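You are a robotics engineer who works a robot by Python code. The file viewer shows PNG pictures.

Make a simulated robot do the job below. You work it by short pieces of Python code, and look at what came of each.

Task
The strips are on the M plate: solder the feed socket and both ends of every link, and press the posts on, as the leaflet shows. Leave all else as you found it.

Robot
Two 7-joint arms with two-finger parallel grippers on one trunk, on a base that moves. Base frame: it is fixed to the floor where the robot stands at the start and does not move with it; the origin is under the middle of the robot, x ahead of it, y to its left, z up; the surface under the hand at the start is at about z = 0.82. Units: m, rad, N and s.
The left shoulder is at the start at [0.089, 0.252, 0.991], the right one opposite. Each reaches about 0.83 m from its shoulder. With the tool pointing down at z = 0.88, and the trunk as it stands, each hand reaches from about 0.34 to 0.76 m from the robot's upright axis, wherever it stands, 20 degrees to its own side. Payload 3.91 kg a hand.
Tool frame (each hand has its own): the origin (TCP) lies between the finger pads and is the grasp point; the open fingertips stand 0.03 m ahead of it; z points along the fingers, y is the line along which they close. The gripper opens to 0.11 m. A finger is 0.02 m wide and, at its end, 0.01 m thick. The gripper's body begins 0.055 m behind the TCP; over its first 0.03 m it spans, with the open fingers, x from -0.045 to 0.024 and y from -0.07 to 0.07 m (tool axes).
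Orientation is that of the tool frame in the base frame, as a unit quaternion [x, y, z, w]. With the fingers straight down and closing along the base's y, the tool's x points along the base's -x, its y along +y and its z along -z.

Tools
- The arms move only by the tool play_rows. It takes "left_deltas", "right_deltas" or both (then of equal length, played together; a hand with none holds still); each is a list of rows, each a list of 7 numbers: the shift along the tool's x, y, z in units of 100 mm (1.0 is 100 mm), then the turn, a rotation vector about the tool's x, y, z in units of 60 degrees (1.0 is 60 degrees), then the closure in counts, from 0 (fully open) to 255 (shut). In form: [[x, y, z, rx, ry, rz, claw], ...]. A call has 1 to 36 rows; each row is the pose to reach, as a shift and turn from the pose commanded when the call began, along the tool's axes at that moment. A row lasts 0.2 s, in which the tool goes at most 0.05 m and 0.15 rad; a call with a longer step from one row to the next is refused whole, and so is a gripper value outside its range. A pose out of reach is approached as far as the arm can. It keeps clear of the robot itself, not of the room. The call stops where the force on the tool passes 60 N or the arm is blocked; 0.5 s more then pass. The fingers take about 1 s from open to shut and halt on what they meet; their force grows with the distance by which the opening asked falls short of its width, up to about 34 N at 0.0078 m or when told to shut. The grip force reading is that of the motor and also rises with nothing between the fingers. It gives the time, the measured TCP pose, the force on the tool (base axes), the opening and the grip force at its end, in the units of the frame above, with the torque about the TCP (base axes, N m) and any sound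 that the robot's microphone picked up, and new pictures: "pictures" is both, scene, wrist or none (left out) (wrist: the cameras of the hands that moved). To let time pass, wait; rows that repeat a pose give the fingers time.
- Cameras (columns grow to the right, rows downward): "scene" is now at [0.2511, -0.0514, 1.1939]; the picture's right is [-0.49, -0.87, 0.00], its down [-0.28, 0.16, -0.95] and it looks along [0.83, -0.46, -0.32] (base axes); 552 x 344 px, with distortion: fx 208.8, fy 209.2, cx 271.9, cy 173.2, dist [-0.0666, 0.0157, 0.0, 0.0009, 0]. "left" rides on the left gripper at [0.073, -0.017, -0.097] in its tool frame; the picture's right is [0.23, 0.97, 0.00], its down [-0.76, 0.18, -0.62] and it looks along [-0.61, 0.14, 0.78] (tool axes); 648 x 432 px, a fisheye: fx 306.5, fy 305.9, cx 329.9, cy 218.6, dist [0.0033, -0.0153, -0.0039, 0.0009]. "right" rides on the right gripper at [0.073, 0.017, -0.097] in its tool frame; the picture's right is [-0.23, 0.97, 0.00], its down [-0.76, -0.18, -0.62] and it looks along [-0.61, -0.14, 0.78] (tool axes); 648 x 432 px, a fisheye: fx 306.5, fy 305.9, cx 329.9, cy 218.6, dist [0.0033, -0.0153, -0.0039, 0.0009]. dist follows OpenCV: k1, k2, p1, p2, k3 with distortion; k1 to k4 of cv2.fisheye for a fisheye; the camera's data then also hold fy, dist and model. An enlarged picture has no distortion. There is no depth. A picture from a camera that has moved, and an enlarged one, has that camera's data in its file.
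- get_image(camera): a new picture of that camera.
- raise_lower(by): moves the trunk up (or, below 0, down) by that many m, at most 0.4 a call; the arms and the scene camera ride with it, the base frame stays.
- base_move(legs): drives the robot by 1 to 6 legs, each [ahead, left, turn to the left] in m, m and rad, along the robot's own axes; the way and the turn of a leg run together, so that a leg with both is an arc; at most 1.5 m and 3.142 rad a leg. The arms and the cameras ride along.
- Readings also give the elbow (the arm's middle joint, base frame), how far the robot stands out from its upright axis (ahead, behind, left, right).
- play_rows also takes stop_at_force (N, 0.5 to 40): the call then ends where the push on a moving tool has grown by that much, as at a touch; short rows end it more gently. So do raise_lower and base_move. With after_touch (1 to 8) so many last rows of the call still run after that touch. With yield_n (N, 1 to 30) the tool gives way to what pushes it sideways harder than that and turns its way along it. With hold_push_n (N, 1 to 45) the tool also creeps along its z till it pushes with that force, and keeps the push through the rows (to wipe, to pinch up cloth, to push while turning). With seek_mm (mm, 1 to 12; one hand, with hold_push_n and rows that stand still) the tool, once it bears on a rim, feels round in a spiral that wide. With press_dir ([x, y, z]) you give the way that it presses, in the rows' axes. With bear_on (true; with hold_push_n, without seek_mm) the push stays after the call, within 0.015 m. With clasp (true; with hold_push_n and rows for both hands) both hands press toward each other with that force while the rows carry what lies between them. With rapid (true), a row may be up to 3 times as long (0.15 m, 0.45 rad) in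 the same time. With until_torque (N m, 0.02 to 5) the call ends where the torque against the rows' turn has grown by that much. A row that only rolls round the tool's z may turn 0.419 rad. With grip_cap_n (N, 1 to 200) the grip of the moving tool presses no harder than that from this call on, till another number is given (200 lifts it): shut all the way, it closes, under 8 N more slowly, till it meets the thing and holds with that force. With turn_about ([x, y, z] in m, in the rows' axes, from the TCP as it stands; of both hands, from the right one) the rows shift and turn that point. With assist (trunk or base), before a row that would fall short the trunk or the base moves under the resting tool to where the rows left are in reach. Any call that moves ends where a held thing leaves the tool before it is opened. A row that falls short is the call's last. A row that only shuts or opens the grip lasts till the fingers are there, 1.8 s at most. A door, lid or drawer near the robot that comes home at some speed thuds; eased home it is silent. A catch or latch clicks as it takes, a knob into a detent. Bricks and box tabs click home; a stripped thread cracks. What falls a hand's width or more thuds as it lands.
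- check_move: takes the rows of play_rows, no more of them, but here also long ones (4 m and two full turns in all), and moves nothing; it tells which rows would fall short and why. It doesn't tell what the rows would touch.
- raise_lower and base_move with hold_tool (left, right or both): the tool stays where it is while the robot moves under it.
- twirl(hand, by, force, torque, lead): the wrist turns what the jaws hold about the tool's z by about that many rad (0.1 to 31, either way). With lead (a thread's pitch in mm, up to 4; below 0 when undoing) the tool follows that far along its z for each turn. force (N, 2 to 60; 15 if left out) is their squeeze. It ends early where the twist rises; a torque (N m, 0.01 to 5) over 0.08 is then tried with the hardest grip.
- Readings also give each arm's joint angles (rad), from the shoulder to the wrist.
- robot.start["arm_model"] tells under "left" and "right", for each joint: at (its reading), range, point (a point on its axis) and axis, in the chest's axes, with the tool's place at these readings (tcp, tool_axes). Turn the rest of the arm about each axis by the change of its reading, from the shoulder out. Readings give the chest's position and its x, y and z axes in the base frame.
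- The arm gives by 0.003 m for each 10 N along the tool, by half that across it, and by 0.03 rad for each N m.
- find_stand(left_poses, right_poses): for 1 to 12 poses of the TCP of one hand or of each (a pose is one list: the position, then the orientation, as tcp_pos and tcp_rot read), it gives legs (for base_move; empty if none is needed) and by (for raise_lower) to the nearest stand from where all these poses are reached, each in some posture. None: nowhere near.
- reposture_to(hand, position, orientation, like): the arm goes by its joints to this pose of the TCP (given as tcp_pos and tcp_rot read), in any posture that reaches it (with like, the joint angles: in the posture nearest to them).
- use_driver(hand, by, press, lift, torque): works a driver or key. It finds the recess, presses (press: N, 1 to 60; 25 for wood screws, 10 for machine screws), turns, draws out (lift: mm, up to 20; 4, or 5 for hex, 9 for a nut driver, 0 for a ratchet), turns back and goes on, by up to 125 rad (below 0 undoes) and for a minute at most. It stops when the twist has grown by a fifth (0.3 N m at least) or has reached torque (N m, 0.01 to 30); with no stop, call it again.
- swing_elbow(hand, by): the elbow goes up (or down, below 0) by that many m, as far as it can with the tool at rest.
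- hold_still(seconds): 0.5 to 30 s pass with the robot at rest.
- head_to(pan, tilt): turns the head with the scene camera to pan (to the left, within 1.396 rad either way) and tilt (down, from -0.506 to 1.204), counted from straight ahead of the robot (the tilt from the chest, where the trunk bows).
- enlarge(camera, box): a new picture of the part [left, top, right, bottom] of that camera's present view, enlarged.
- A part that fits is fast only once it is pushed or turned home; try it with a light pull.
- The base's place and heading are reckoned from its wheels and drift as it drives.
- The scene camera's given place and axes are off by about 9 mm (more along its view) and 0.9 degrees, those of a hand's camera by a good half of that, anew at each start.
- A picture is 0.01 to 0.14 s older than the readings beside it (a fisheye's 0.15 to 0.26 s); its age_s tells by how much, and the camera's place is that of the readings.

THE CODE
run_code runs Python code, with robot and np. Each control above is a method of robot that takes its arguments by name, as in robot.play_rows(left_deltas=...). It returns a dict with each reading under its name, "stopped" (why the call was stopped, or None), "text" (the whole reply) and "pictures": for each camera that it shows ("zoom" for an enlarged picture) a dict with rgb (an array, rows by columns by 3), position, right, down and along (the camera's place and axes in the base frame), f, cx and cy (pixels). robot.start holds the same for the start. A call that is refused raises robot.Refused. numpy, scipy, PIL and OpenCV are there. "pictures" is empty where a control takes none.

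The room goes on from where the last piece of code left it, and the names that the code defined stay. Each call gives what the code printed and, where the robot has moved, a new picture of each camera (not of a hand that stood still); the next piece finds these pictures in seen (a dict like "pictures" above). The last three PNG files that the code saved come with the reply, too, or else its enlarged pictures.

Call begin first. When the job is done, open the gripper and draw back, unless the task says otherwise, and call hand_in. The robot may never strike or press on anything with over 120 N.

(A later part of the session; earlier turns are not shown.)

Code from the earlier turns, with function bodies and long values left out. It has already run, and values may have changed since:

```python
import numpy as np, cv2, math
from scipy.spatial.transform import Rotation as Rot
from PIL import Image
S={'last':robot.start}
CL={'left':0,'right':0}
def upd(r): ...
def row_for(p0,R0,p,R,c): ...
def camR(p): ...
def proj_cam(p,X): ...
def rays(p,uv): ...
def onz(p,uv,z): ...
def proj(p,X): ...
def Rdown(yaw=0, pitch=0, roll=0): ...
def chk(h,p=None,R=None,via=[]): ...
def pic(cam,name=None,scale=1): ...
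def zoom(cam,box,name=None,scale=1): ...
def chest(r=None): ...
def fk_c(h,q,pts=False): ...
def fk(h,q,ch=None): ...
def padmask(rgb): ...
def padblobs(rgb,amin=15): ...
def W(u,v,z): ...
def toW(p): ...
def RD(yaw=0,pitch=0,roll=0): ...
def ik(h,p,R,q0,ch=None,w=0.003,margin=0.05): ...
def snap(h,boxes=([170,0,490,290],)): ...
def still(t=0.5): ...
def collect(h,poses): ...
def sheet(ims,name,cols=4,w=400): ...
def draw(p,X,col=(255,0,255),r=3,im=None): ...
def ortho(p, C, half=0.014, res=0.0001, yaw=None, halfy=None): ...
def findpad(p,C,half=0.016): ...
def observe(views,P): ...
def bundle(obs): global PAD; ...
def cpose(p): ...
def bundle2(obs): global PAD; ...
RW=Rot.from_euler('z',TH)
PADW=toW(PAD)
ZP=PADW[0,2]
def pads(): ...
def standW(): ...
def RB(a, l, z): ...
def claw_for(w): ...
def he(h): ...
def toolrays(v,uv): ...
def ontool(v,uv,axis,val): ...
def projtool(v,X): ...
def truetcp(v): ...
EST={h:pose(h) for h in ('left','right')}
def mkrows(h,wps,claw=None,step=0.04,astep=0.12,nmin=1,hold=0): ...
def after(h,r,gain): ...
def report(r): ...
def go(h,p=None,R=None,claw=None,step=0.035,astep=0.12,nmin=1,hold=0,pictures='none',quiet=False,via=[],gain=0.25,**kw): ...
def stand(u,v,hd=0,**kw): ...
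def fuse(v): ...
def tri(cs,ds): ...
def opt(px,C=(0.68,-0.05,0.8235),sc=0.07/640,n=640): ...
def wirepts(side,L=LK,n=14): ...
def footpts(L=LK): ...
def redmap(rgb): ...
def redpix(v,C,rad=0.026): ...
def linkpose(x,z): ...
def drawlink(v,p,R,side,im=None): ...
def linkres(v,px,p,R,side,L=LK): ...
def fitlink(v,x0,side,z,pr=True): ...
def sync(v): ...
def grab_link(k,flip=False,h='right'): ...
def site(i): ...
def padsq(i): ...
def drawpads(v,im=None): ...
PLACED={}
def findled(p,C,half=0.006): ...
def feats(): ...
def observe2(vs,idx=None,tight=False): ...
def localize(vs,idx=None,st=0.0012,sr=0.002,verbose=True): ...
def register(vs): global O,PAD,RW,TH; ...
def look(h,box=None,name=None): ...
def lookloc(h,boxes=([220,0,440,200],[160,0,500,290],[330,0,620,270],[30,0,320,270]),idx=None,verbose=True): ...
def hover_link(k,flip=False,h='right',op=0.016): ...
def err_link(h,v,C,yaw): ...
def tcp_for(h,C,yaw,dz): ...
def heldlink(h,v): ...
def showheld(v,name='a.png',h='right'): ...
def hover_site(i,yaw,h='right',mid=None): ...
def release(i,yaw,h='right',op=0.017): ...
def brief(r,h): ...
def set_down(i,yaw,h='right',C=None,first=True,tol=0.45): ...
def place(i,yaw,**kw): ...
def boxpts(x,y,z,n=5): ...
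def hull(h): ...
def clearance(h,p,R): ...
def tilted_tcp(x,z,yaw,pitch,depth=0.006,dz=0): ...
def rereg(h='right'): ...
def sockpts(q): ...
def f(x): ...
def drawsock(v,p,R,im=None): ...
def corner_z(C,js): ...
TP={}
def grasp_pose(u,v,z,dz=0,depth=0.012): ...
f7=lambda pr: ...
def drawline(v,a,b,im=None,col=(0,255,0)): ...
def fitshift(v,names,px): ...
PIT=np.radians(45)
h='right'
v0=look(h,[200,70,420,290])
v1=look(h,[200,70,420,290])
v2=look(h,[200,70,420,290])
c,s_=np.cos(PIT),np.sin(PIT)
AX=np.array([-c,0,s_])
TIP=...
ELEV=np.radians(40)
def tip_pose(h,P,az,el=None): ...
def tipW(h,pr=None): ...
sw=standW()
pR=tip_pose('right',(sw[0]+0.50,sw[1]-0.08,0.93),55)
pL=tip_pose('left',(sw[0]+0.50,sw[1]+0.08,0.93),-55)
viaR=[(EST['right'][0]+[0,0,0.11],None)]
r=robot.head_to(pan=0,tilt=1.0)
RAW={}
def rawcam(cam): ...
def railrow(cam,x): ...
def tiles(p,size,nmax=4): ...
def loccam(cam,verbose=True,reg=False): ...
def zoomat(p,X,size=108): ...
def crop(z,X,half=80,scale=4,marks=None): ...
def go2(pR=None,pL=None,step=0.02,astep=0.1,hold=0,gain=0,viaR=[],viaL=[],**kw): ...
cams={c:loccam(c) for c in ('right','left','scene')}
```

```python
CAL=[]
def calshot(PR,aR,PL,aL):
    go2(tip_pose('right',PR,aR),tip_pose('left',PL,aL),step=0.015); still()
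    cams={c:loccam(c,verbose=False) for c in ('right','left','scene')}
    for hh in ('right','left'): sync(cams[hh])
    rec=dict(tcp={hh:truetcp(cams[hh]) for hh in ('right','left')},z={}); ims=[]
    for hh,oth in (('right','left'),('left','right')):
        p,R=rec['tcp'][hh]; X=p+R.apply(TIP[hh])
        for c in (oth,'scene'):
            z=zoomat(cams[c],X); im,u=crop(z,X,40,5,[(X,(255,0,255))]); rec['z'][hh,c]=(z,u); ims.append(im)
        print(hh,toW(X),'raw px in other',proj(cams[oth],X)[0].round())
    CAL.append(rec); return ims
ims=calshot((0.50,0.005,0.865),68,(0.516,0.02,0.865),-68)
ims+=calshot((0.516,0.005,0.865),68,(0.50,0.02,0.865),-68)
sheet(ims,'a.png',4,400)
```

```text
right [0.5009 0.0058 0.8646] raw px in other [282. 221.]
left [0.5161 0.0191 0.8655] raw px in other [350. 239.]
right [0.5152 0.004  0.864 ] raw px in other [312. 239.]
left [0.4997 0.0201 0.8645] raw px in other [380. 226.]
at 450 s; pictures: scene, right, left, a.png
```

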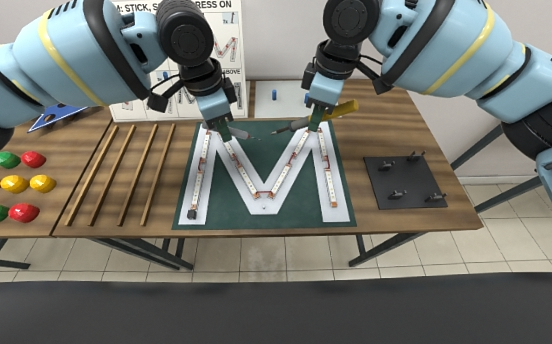

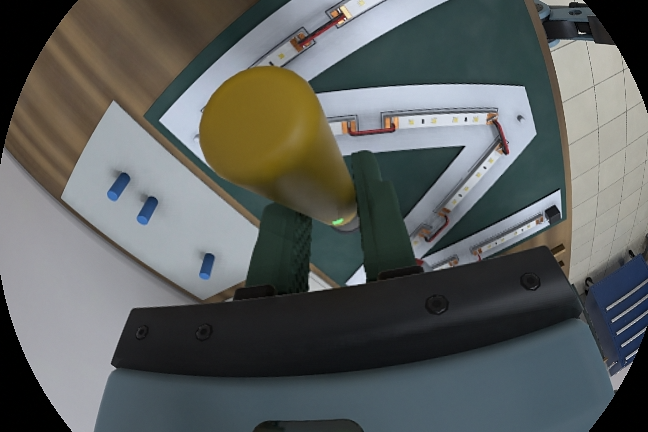

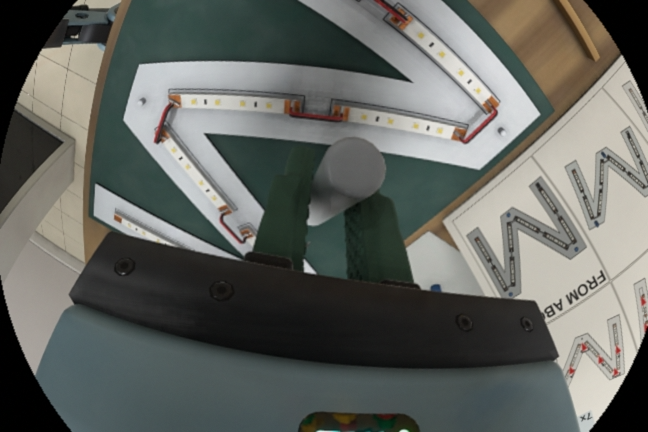

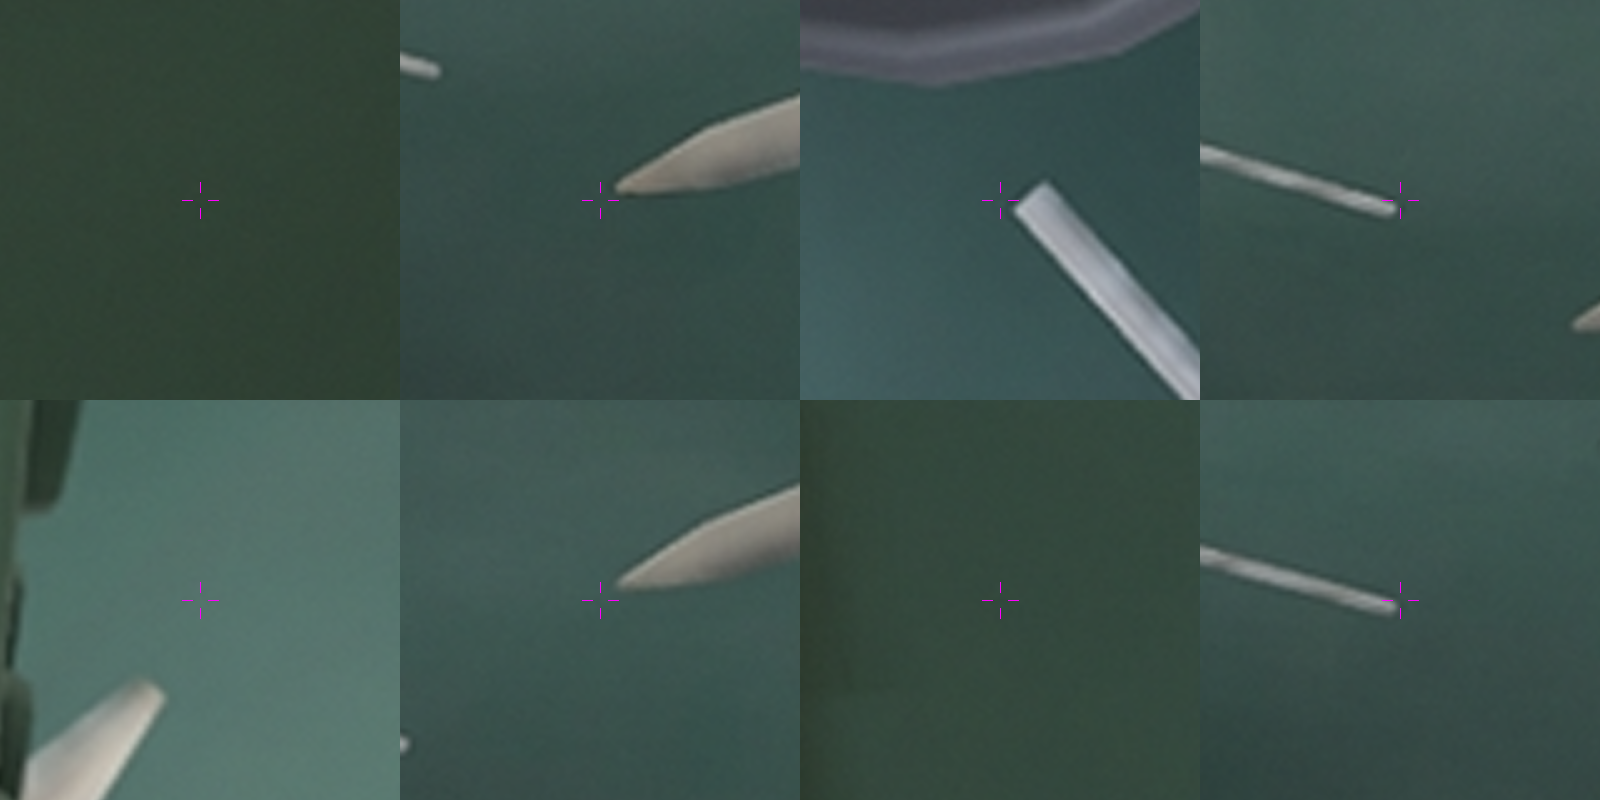

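```python
TOBS=[(0,'right','scene',(216,189)),(0,'left','right',(230,196)),(0,'left','scene',(197,210)),(1,'right','left',(155,286)),(1,'right','scene',(217,184)),(1,'left','scene',(197,208))]
def fittips():
    for hh in ('right','left'):
        cs=[];ds=[]
        for k,h_,c,px in TOBS:
            if h_!=hh: continue
            z,u=CAL[k]['z'][hh,c]; p,R=CAL[k]['tcp'][hh]; cc,d=rays(z,u+(np.array(px)-200)/5)
            cs.append(R.inv().apply(cc-p)); ds.append(R.inv().apply(d[0]))
        X,e=tri(cs,ds); print(hh,X,(X-TIP[hh])*1000,e); TIP[hh]=X
fittips()
def rotcfg(C,dl,oR,oL):
    Rz=Rot.from_euler('z',np.radians(dl)); return tuple(np.array(C)+Rz.apply(oR)),68+dl,tuple(np.array(C)+Rz.apply(oL)),-68+dl
C=(0.50,0.012,0.865); ims=[]
for dl,oR,oL in ((28,(0,-0.007,0),(0.019,0.007,0)),(28,(0.019,-0.007,0),(0,0.007,0)),(-28,(0.019,-0.007,0),(0,0.007,0)),(-28,(0,-0.007,0),(0.019,0.007,0))):
    ims+=calshot(*rotcfg(C,dl,oR,oL))
sheet(ims,'a.png',4,400)
```

```text
right [-0.1002 -0.0001  0.1111] [ 1.3361 -0.1063 -2.4292] [0.28, 0.17, 0.11]
left [-0.079  -0.0008  0.0915] [ 0.6151 -0.8394 -0.1188] [0.1, 0.14, 0.05]
right [0.504  0.0074 0.8659] raw px in other [278. 221.]
left [0.5133 0.0268 0.8645] raw px in other [347. 238.]
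right [0.5197 0.014  0.8643] raw px in other [315. 237.]
left [0.4979 0.0178 0.8658] raw px in other [381. 225.]
right [ 0.5137 -0.0034  0.8651] raw px in other [317. 239.]
left [0.5024 0.0176 0.8654] raw px in other [383. 223.]
right [0.4969 0.0055 0.8648] raw px in other [276. 220.]
left [0.52   0.0098 0.8647] raw px in other [348. 241.]
at 458 s; pictures: scene, right, left, a.png
```

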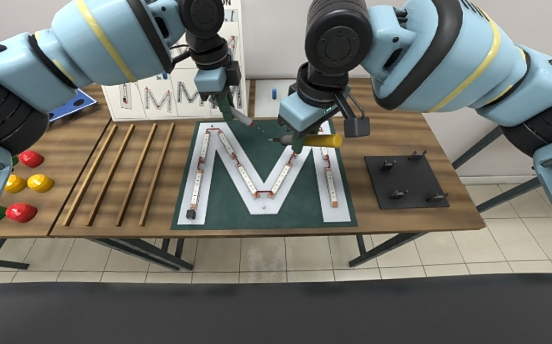

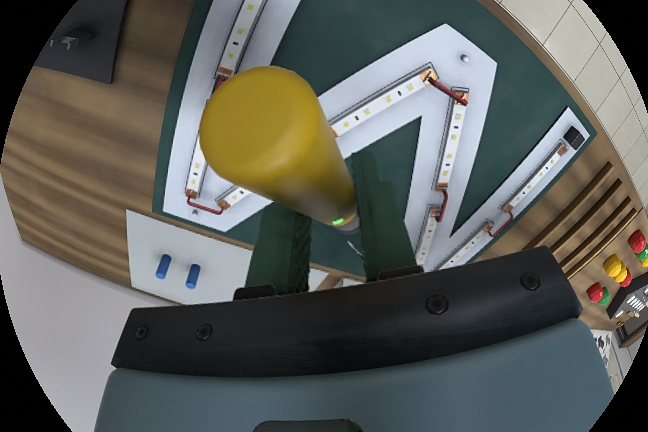

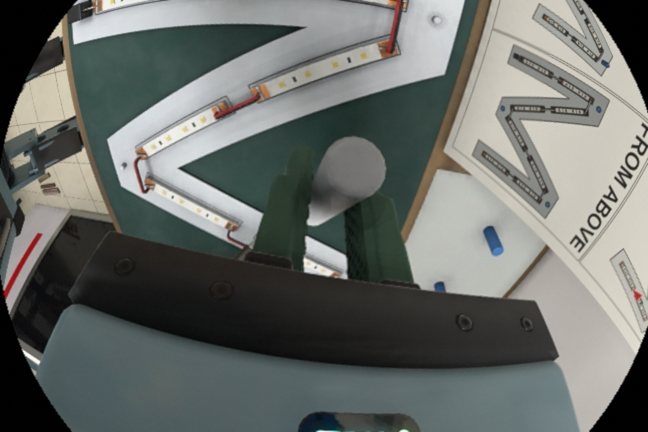

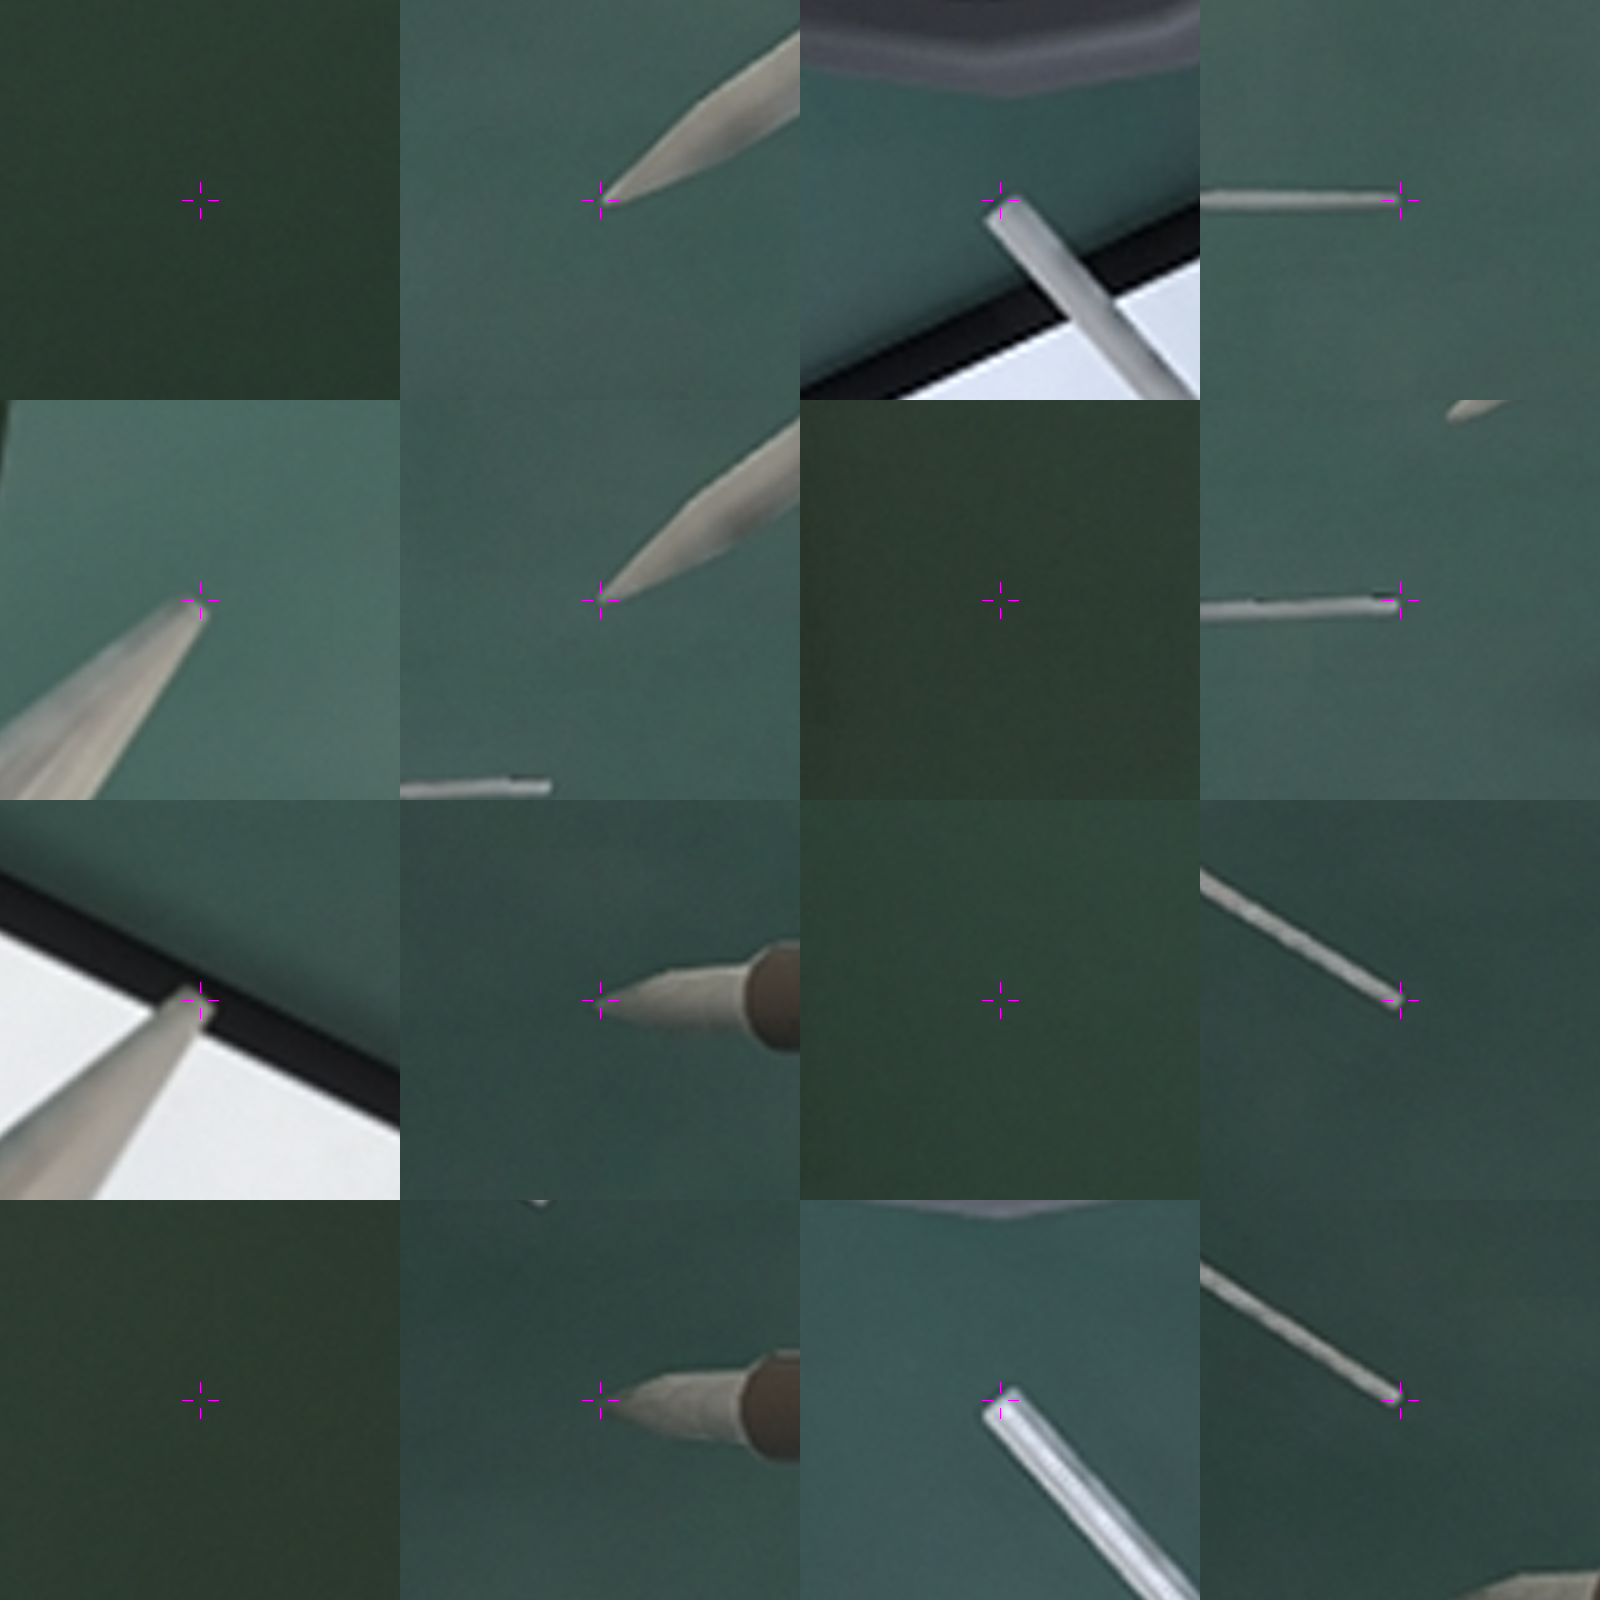

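```python
TOBS+=[(2,'right','scene',(203,203)),(2,'left','right',(203,207)),(2,'left','scene',(199,200)),(3,'right','left',(197,205)),(3,'right','scene',(200,202)),(3,'left','scene',(198,205)),(4,'right','left',(202,196)),(4,'right','scene',(196,203)),(4,'left','scene',(201,202)),(5,'left','right',(200,201)),(5,'left','scene',(199,199))]
fittips()
JC={0:(PADW[0].copy()+[0.0002,0,0],0.0)}
def setjoints():
    for i,(x,sd) in PLACED.items():
        d=np.array([np.cos(x[2]),np.sin(x[2]),0]); C=np.array([x[0],x[1],ZP])
        for j in (2*i+1,2*i+2):
            s=np.sign((PADW[j]-C)@d); JC[j]=(C+s*d*0.0178,float(np.arctan2(s*d[1],s*d[0])))
setjoints()
AZ={0:(76,-76),1:(68,-68),2:(76,-76),3:(32,-100),4:(100,-32),5:(96,-44),6:(80,-56),7:(32,-100),8:(100,-32),9:(56,-80),10:(44,-96),11:(32,-100),12:(100,-32),13:(76,-76),14:(68,-68)}
def targets(j,eo=0.0031,fi=0.0018,fw=0.0016):
    C,ea=JC[j]; e=np.array([np.cos(ea),np.sin(ea),0]); n=np.array([-e[1],e[0],0]); aR,aL=np.radians(AZ[j])
    back=lambda a:-np.array([np.cos(a),np.sin(a),0])
    s=np.sign((back(aR)-back(aL))@n)
    return C+e*eo+n*s*fi+[0,0,0.00045], C+e*eo-n*s*fw+[0,0,0.00045]
def toolpts(h,P,az):
    a=np.radians(az); d=np.array([-np.cos(a)*np.cos(ELEV),-np.sin(a)*np.cos(ELEV),np.sin(ELEV)])
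    s=np.arange(0,0.11,0.0003)
    rad=np.interp(s,[0,0.008,0.0199,0.02,0.07,0.0701,0.11],[0.0006,0.002,0.0024,0.0036,0.0036,0.013,0.013]) if h=='right' else np.interp(s,[0,0.038,0.049,0.11],[0.00065,0.00065,0.0085,0.0085])
    return P+s[:,None]*d,rad
def obst():
    P=[];Rr=[];K=[]
    for i,(x,sd) in PLACED.items():
        R=Rot.from_euler('z',x[2]); C=np.array([x[0],x[1],ZP])
        for s in (1,-1):
            w=C+R.apply(wirepts(s)); P.append(w); Rr+= [0.0012]*len(w); K+=['wire']*len(w)
            f=C+R.apply(np.array([[s*0.0178+a,b,(1-abs(a)/0.0016)*0.0018] for a in np.linspace(-0.0016,0.0016,9) for b in np.linspace(-0.0054,0.0054,23)])); P.append(f); Rr+=[0]*len(f); K+=['foot']*len(f)
    b=boxpts((PADW[0,0]-0.0294,PADW[0,0]-0.012),(PADW[0,1]-0.008,PADW[0,1]+0.008),(ZP-0.005,ZP+0.01),8); P.append(b); Rr+=[0]*len(b); K+=['wire']*len(b)
    return np.concatenate(P),np.array(Rr),np.array(K)
from scipy.spatial.distance import cdist
OP,OR_,OK_=obst()
for j in range(15):
    tR,tL=targets(j); out=[]
    for hh,t,az in (('right',tR,AZ[j][0]),('left',tL,AZ[j][1])):
        P,rad=toolpts(hh,t,az); D=cdist(P,OP)-rad[:,None]-OR_[None]
        out+=[round(D[:,OK_=='wire'].min()*1000,1),round(D[:,OK_=='foot'].min()*1000,1),clearance(hh,*tip_pose(hh,t,az))['leaf']]
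    pR,RR=tip_pose('right',tR,AZ[j][0]); pL,RL=tip_pose('left',tL,AZ[j][1])
    gap=cdist(pR+RR.apply(hull('right')),pL+RL.apply(hull('left'))).min()
    print(j,round(np.degrees(JC[j][1])),[float(o) for o in out],'hands',round(gap,3),'from pad centre',np.round(np.linalg.norm((tR-PADW[j])[:2])*1000,1),np.round(np.linalg.norm((tL-PADW[j])[:2])*1000,1))
```

```text
right [-0.1002  0.      0.1111] [ 0.0128  0.1543 -0.025 ] [0.18, 0.29, 0.21, 0.27, 0.21, 0.08, 0.16, 0.3]
left [-0.0789 -0.0008  0.0915] [0.0826 0.0579 0.0706] [0.11, 0.15, 0.14, 0.23, 0.07, 0.35, 0.22, 0.04, 0.09]
0 0 [11.2, 84.7, 0.2903, 12.7, 89.0, 0.2757] hands 0.092 from pad centre 3.8 3.7
1 -180 [2.4, 1.0, 0.2281, 2.5, 0.9, 0.211] hands 0.083 from pad centre 2.6 2.7
2 0 [1.7, 0.9, 0.1798, 2.0, 0.9, 0.1652] hands 0.092 from pad centre 4.4 4.5
3 90 [1.1, 0.6, 0.1792, 2.5, 0.9, 0.0543] hands 0.079 from pad centre 3.8 3.2
4 -90 [2.6, 1.0, 0.0696, 1.4, 0.9, 0.1527] hands 0.078 from pad centre 3.3 3.6
5 28 [1.4, 0.9, 0.1514, 1.9, 0.9, 0.2017] hands 0.087 from pad centre 3.9 4.2
6 -152 [2.5, 1.0, 0.2153, 2.3, 0.9, 0.2154] hands 0.083 from pad centre 2.8 3.2
7 90 [1.1, 0.6, 0.3668, 2.5, 0.9, 0.2205] hands 0.079 from pad centre 3.3 3.3
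8 -90 [2.6, 1.0, 0.2771, 1.4, 0.9, 0.3196] hands 0.078 from pad centre 3.9 3.5
9 152 [2.2, 1.0, 0.3212, 2.5, 0.9, 0.1852] hands 0.083 from pad centre 3.8 2.9
10 -28 [1.6, 0.9, 0.3166, 1.8, 0.9, 0.1302] hands 0.087 from pad centre 4.1 3.5
11 90 [1.1, 0.6, 0.2814, 2.5, 0.9, 0.0866] hands 0.078 from pad centre 3.5 2.8
12 -90 [2.6, 1.0, 0.2941, 1.4, 0.9, 0.1905] hands 0.078 from pad centre 3.7 4.2
13 0 [1.7, 0.9, 0.3562, 2.0, 0.9, 0.1898] hands 0.092 from pad centre 3.8 3.3
14 -180 [2.4, 1.0, 0.386, 2.5, 0.9, 0.2363] hands 0.083 from pad centre 3.8 3.3
at 458 s; pictures: none, as the robot has not moved
```

```python
def targets(j,eo=0.0031,fi=None,fw=None):
    C,ea=JC[j]; e=np.array([np.cos(ea),np.sin(ea),0]); n=np.array([-e[1],e[0],0]); aR,aL=np.radians(AZ[j])
    back=lambda a:-np.array([np.cos(a),np.sin(a),0])
    s=np.sign((back(aR)-back(aL))@n)
    if fi is None: fi=0.0024 if j in (3,7,11) else 0.0018
    if fw is None: fw=0.0021 if j in (4,8,12) else 0.0016
    return C+e*eo+n*s*fi+[0,0,0.00045], C+e*eo-n*s*fw+[0,0,0.00045]
UP=np.array([0,0,1.0])
def measure(j,verbose=False):
    still(); tg=dict(zip(('right','left'),targets(j))); E={}
    for hh in ('right','left'):
        p=loccam(hh,verbose)
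        if not p['nloc']: raise Exception('no landmarks '+hh)
        sync(p); E[hh]=tipW(hh)-tg[hh]
    print('   J',j,'t',S['last']['t'],'iron off',(E['right']*1000).round(2),'wire off',(E['left']*1000).round(2)); return E
def tipshift(hh,P):   # same orientation, tip to P (plate frame)
    R=EST[hh][1]; return W(*P)-R.apply(TIP[hh]),R
def scene_j(j,loc=True,half=45,scale=5,marks=True):
    p=loccam('scene',False) if loc else RAW['scene']; X=W(*JC[j][0]); z=zoomat(p,X)
    mk=[(W(*tipW('right')),(255,0,255)),(W(*tipW('left')),(0,255,255))] if marks else None
    return crop(z,X+[0,0,0.002],half,scale,mk)[0]
def approach(j):
    tR,tL=targets(j); aR,aL=AZ[j]; zs=0.868
    cR,cL=tipW('right'),tipW('left')
    back=lambda a:-np.array([np.cos(np.radians(a)),np.sin(np.radians(a)),0])*0.008
    vR=[tipshift('right',np.r_[cR[:2],max(cR[2],zs)]),tip_pose('right',np.r_[tR[:2],zs]+back(aR),aR)]
    vL=[tipshift('left',np.r_[cL[:2],max(cL[2],zs)]),tip_pose('left',np.r_[tL[:2],zs]+back(aL),aL)]
    gosync([vR[0],vR[1]],[vL[0],vL[1]],gain=0.25)
    E=measure(j)
    gosync([tip_pose('right',tR+UP*0.012+back(aR)*0.4,aR)],[tip_pose('left',tL+UP*0.012+back(aL)*0.4,aL)],step=0.01)
    E=measure(j)
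    gosync([tipshift('right',tR+UP*0.0035)],[tipshift('left',tL+UP*0.0035)],step=0.004)
    return measure(j)
def gosync(wR,wL,step=0.025,astep=0.1,gain=0,hold=0,check=True,**kw):
    # both hands pass their waypoints together; the tips move on straight lines
    rows={'right':[],'left':[]}; cur=dict(EST)
    for a,b in zip(wR,wL):
        tg={'right':a or cur['right'],'left':b or cur['left']}; n=1
        for hh in rows:
            n=max(n,int(np.ceil(np.linalg.norm(tg[hh][0]-cur[hh][0])/step)),int(np.ceil((cur[hh][1].inv()*tg[hh][1]).magnitude()/astep)),int(np.ceil(np.linalg.norm(tipW(hh,tg[hh])-tipW(hh,cur[hh]))/step)))
        for hh in rows:
            t0=cur[hh][0]+cur[hh][1].apply(TIP[hh]); t1=tg[hh][0]+tg[hh][1].apply(TIP[hh]); rv=(cur[hh][1].inv()*tg[hh][1]).as_rotvec()
            for i in range(1,n+1):
                R=cur[hh][1]*Rot.from_rotvec(rv*i/n); rows[hh].append(row_for(*EST[hh],t0+(t1-t0)*i/n-R.apply(TIP[hh]),R,CL[hh]))
        cur=tg
    for hh in rows: rows[hh]+=[rows[hh][-1]]*hold; S['tgt_'+hh]=cur[hh]
    if check:
        c=robot.check_move(left_deltas=rows['left'],right_deltas=rows['right'])['text']
        if 'every' not in c: raise Exception(c)
    r=robot.play_rows(left_deltas=rows['left'],right_deltas=rows['right'],pictures='none',**kw); upd(r)
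    for hh in rows: after(hh,r,gain)
    report(r); return r
E=approach(6)
Image.fromarray(scene_j(6,half=70,scale=6)).save('a.png')
```

```text
J 6 t 460.5 iron off [-1.51 -7.6  37.39] wire off [-3.47  6.59 38.18]
   J 6 t 462.6 iron off [-0.54 -4.59 12.75] wire off [-1.73  2.49 11.6 ]
   J 6 t 464.0 iron off [0.12 0.76 3.42] wire off [-0.49 -0.39  3.97]
at 464 s; pictures: scene, right, left, a.png
```

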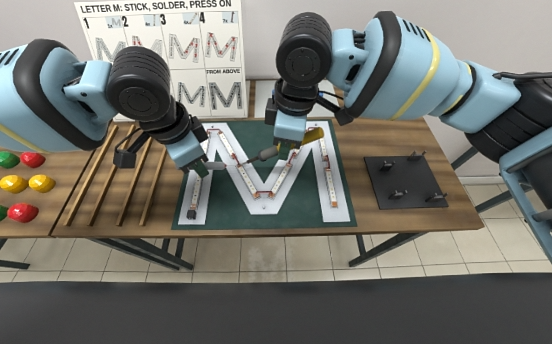

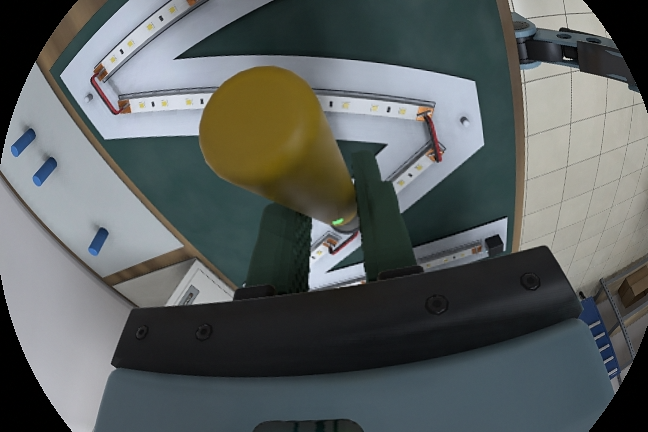

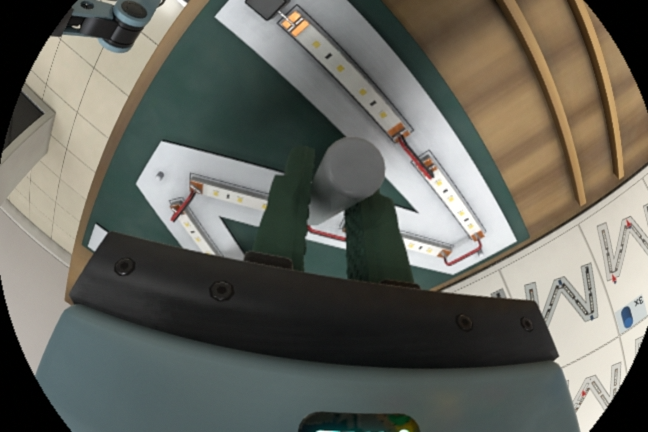

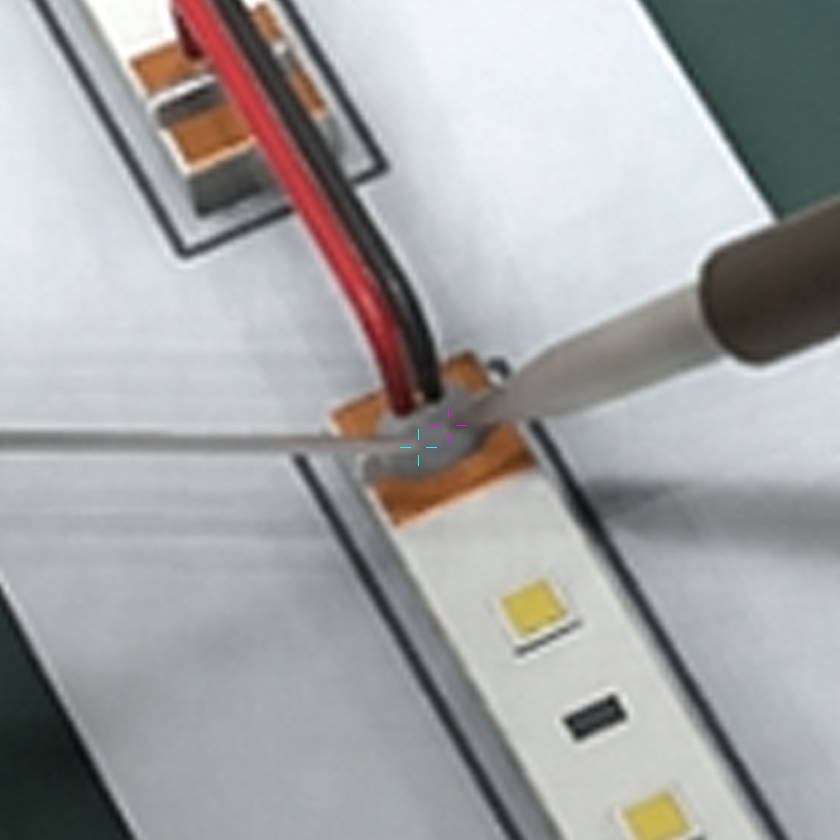

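```python
def quick(j,half=45,scale=5):
    p=pic('scene'); X=W(*JC[j][0]); z=zoomat(p,X); return crop(z,X+[0,0,0.002],half,scale)[0]
i0=quick(6)
tR,tL=targets(6)
r=gosync([tipshift('right',tR+UP*0.0002)],[tipshift('left',tL+UP*0.0005)],step=0.004,check=False)
print(r['t'],r['right_ft_force'],r['left_ft_force'])
i1=quick(6); sheet([i0,i1],'a.png',2,700)
```

```text
464.7 [-0.9, 0.8, -0.7] [0.4, 1.1, -0.3]
at 465 s; pictures: scene, right, left, a.png
```

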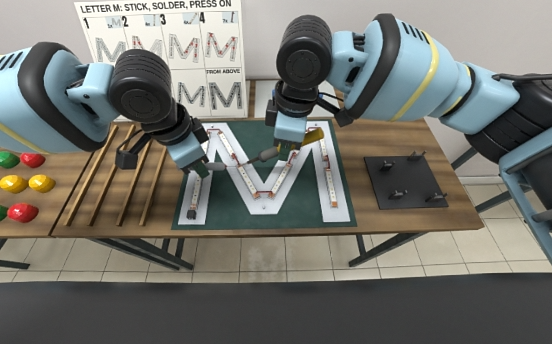

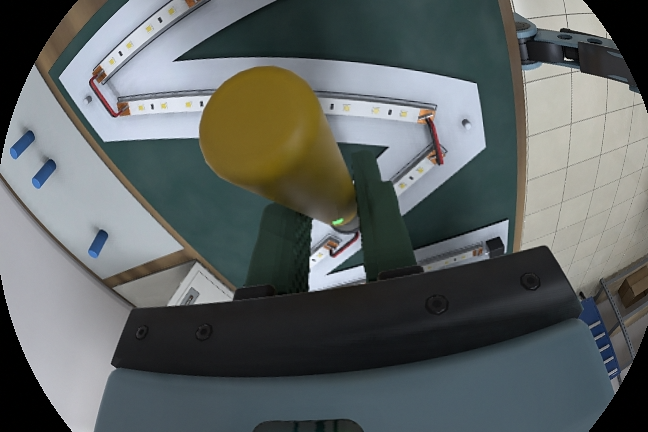

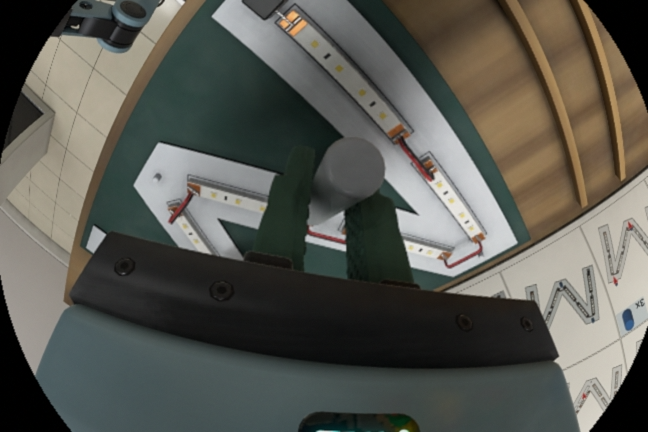

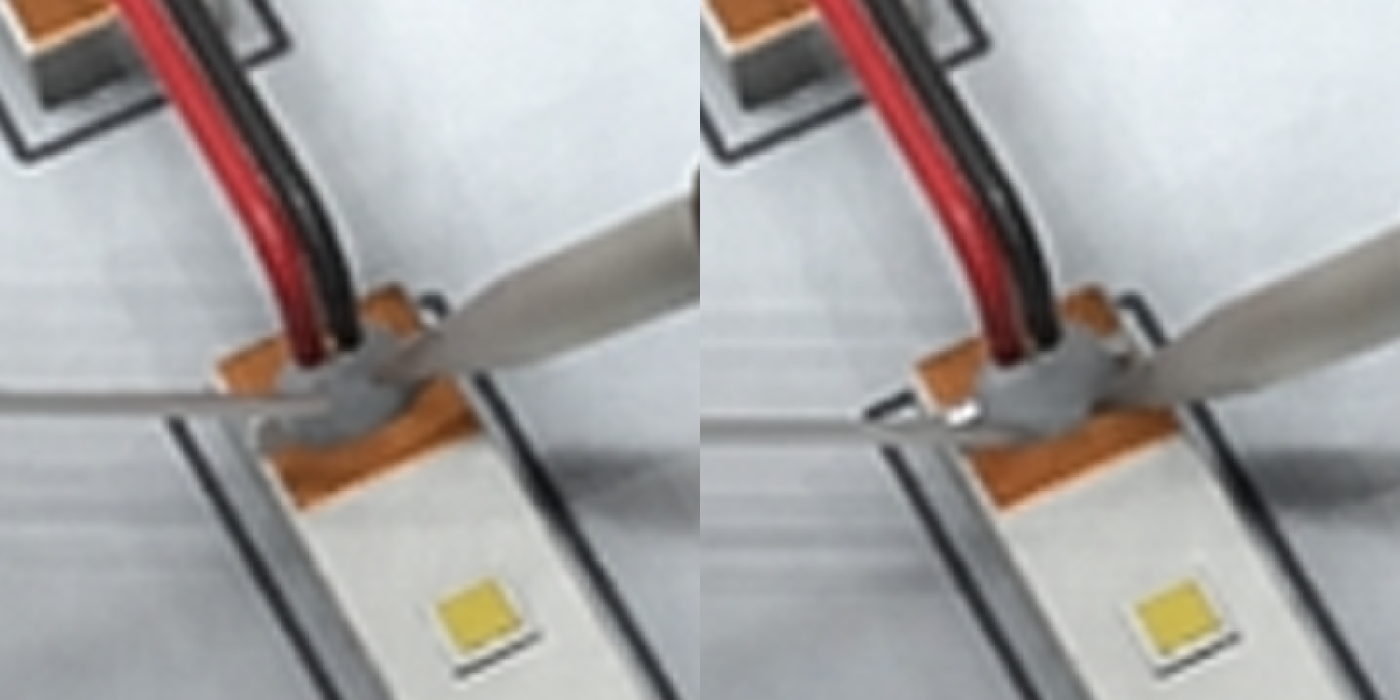

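```python
ims=[]
r=still(0.5); print(r['t'],r['right_ft_force'],r['left_ft_force']); report(r); ims.append(quick(6))
sheet([i1]+ims,'a.png',2,700)
```

```text
465.2 [0.6, -0.7, -0.2] [0.1, -0.1, -0.5]
at 465 s; pictures: scene, a.png
```

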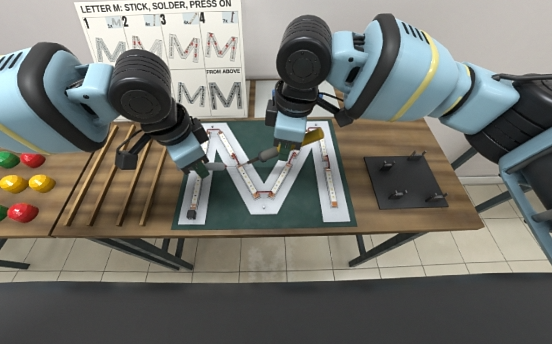

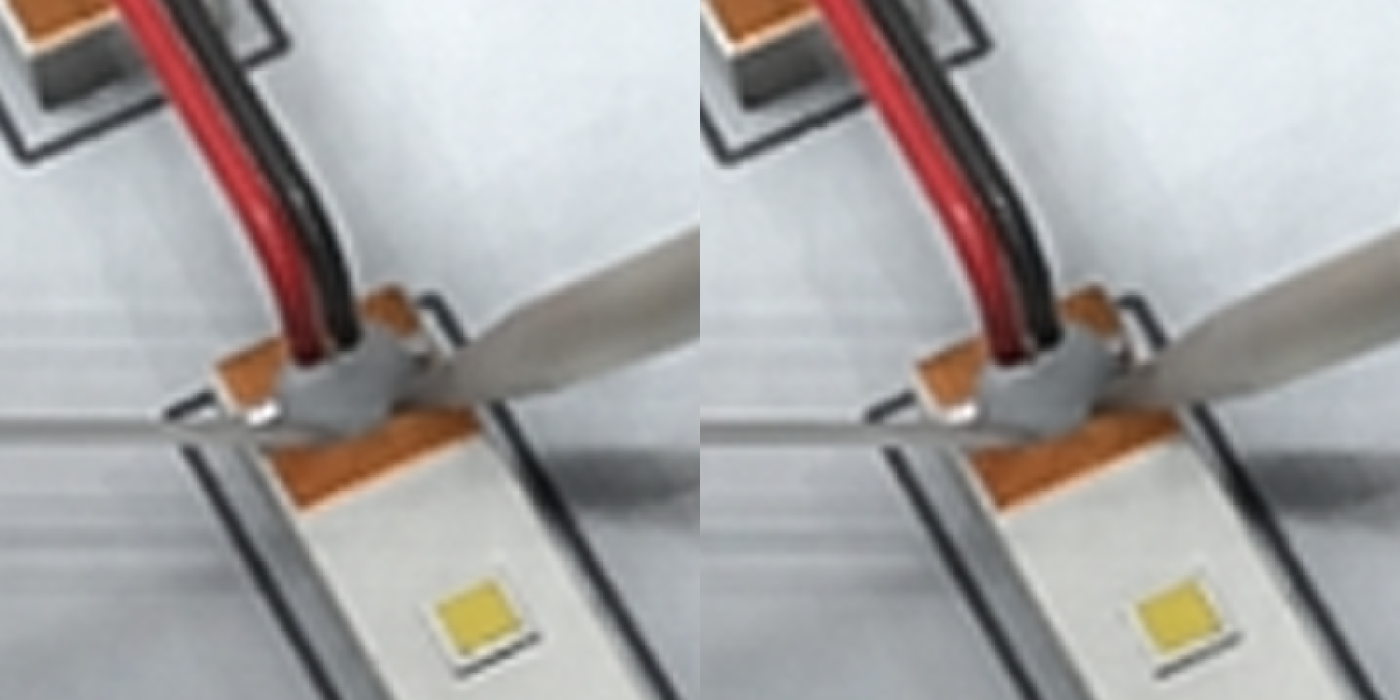

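```python
def measure(j,verbose=False,wait=True,hands=('right','left')):
    if wait: still()
    tg=dict(zip(('right','left'),targets(j))); E={}
    for hh in ('right','left'):
        if hh in hands:
            p=loccam(hh,verbose)
            if not p['nloc']: raise Exception('no landmarks '+hh)
            sync(p)
        E[hh]=tipW(hh)-tg[hh]
    print('   J',j,'t',S['last']['t'],'iron off',(E['right']*1000).round(2),'wire off',(E['left']*1000).round(2)); return E
E=measure(6,True,False)
Image.fromarray(scene_j(6,half=45,scale=8)).save('a.png')
```

```text
loc n 10 shift mm [-0.1  -1.24 -0.6 ] rot mrad [-0.9  0.3 -1. ] res 0.04
   loc n 15 shift mm [-0.61 -0.89  1.05] rot mrad [ 1.8 -0.3 -2.6] res 0.1
   J 6 t 465.2 iron off [0.23 0.16 0.36] wire off [ 0.18 -0.39  0.24]
at 465 s; pictures: a.png
```

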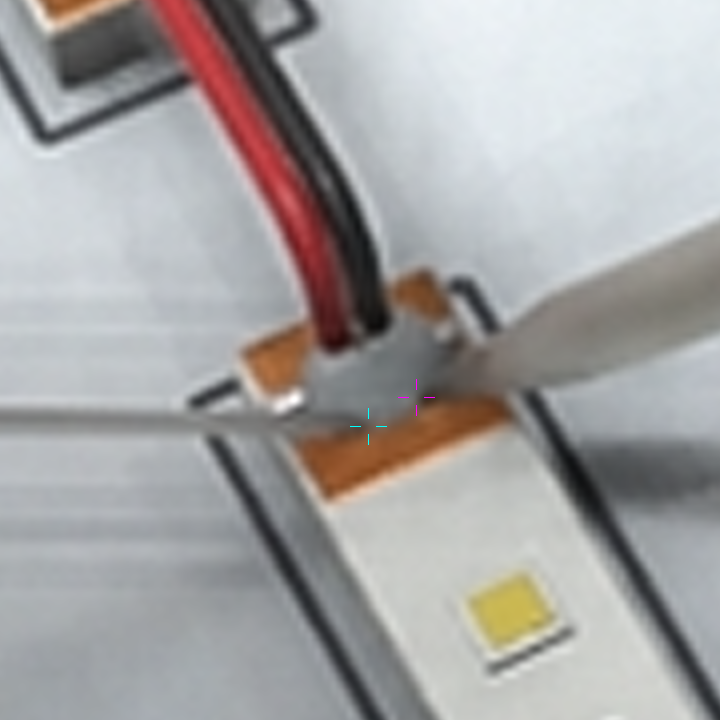

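```python
r=gosync([tipshift('right',tR-UP*0.0008)],[tipshift('left',tL-UP*0.0003)],step=0.004,check=False)
print(r['t'],r['right_ft_force'],r['left_ft_force'])
i2=quick(6); E=measure(6,False,False); sheet([i1,i2],'a.png',2,700)
```

```text
465.7 [-0.3, -0.1, 1.1] [0.3, 0.3, 1.3]
   J 6 t 465.7 iron off [ 0.28 -0.26  0.38] wire off [0.18 0.68 0.17]
at 466 s; pictures: scene, a.png
```

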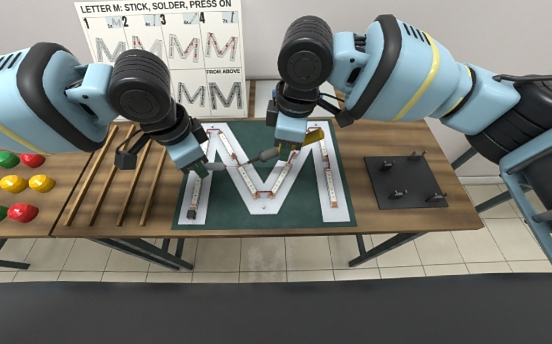

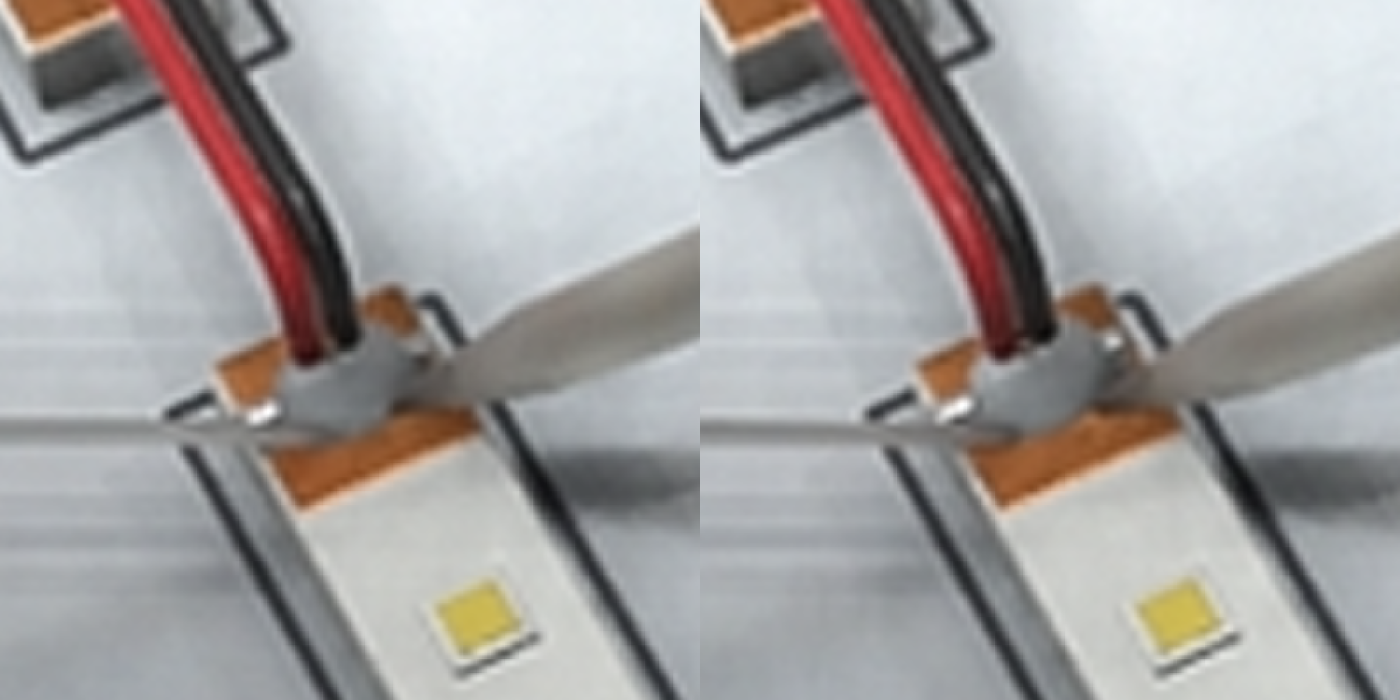

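```python
ims=[]
for k in range(2):
    r=still(0.5); print(r['t'],r['right_ft_force'],r['left_ft_force']); report(r); ims.append(quick(6))
    d=np.abs(cv2.GaussianBlur(ims[-1],(0,0),4).astype(float)-cv2.GaussianBlur(i2,(0,0),4))[170:300,150:300].mean(); print(d)
    if d>8: break
sheet(ims,'a.png',2,700)
```

```text
466.2 [0.4, -0.2, 0.7] [0.5, -0.6, -0.3]
2.559316239316239
466.7 [-0.4, 0.0, 0.3] [-0.7, 0.4, -0.3]
2.7545470085470085
at 467 s; pictures: scene, a.png
```

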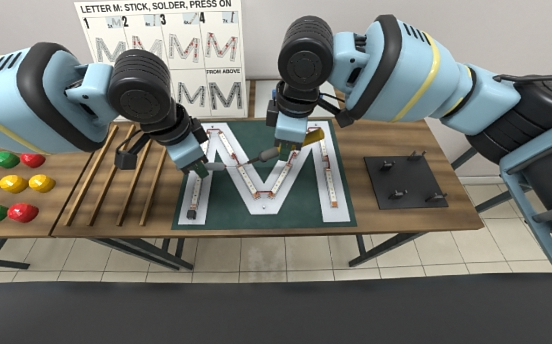

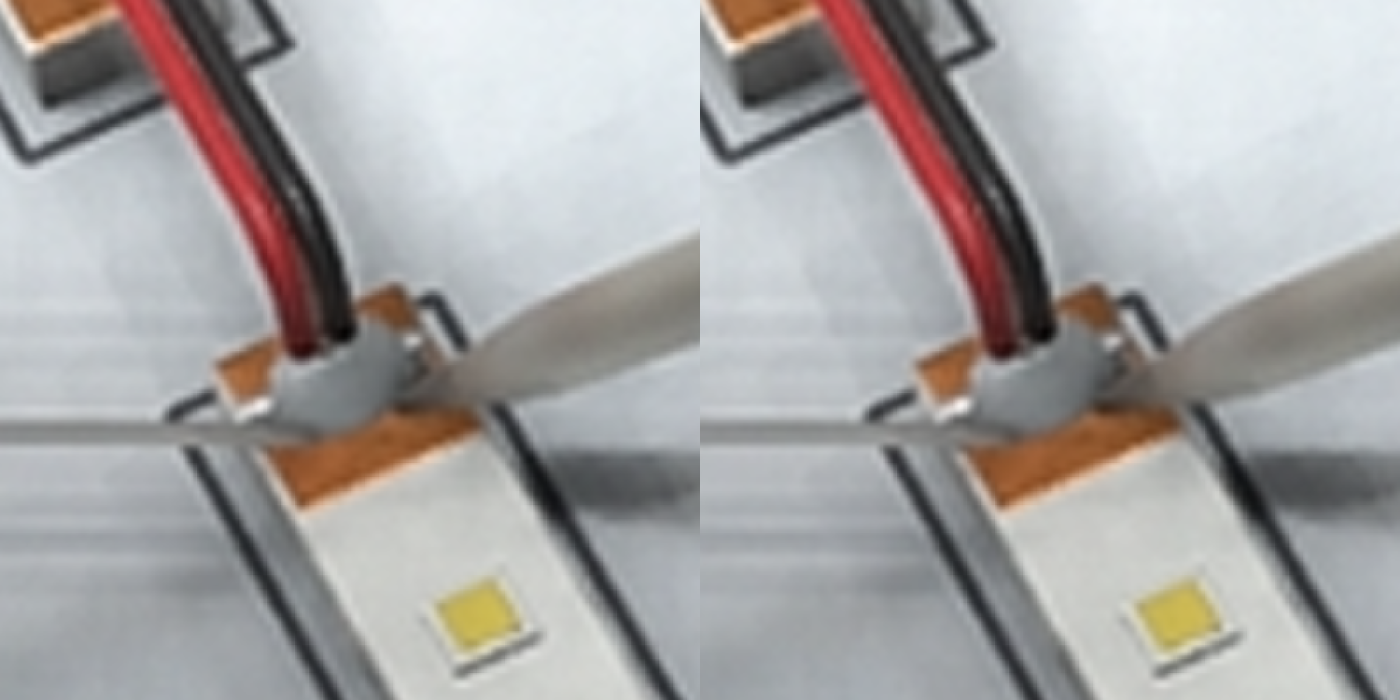

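```python
def backv(a): return -np.array([np.cos(np.radians(a)),np.sin(np.radians(a)),0])
def withdraw(j):
    aR,aL=AZ[j]; cR,cL=tipW('right'),tipW('left')
    l1=tipshift('left',cL+UP*0.006+backv(aL)*0.005); l2=tipshift('left',cL+UP*0.016+backv(aL)*0.014); l3=tipshift('left',cL+UP*0.03+backv(aL)*0.02)
    r1=tipshift('right',cR+UP*0.007+backv(aR)*0.005); r2=tipshift('right',cR+UP*0.03+backv(aR)*0.02)
    return gosync([None,r1,r2],[l1,l2,l3],step=0.035,check=False)
r=withdraw(6); print(r['t']); ims=[quick(6)]
still(2.0); ims.append(quick(6)); still(3.0); ims.append(quick(6))
sheet(ims,'a.png',3,600)
for hh in ('right','left'):
    p=loccam(hh,False); sync(p); print(proj(p,W(*JC[6][0])))
```

```text
468.4
[[356.2092 220.1309]]
[[307.7915 215.2352]]
at 473 s; pictures: scene, right, left, a.png
```

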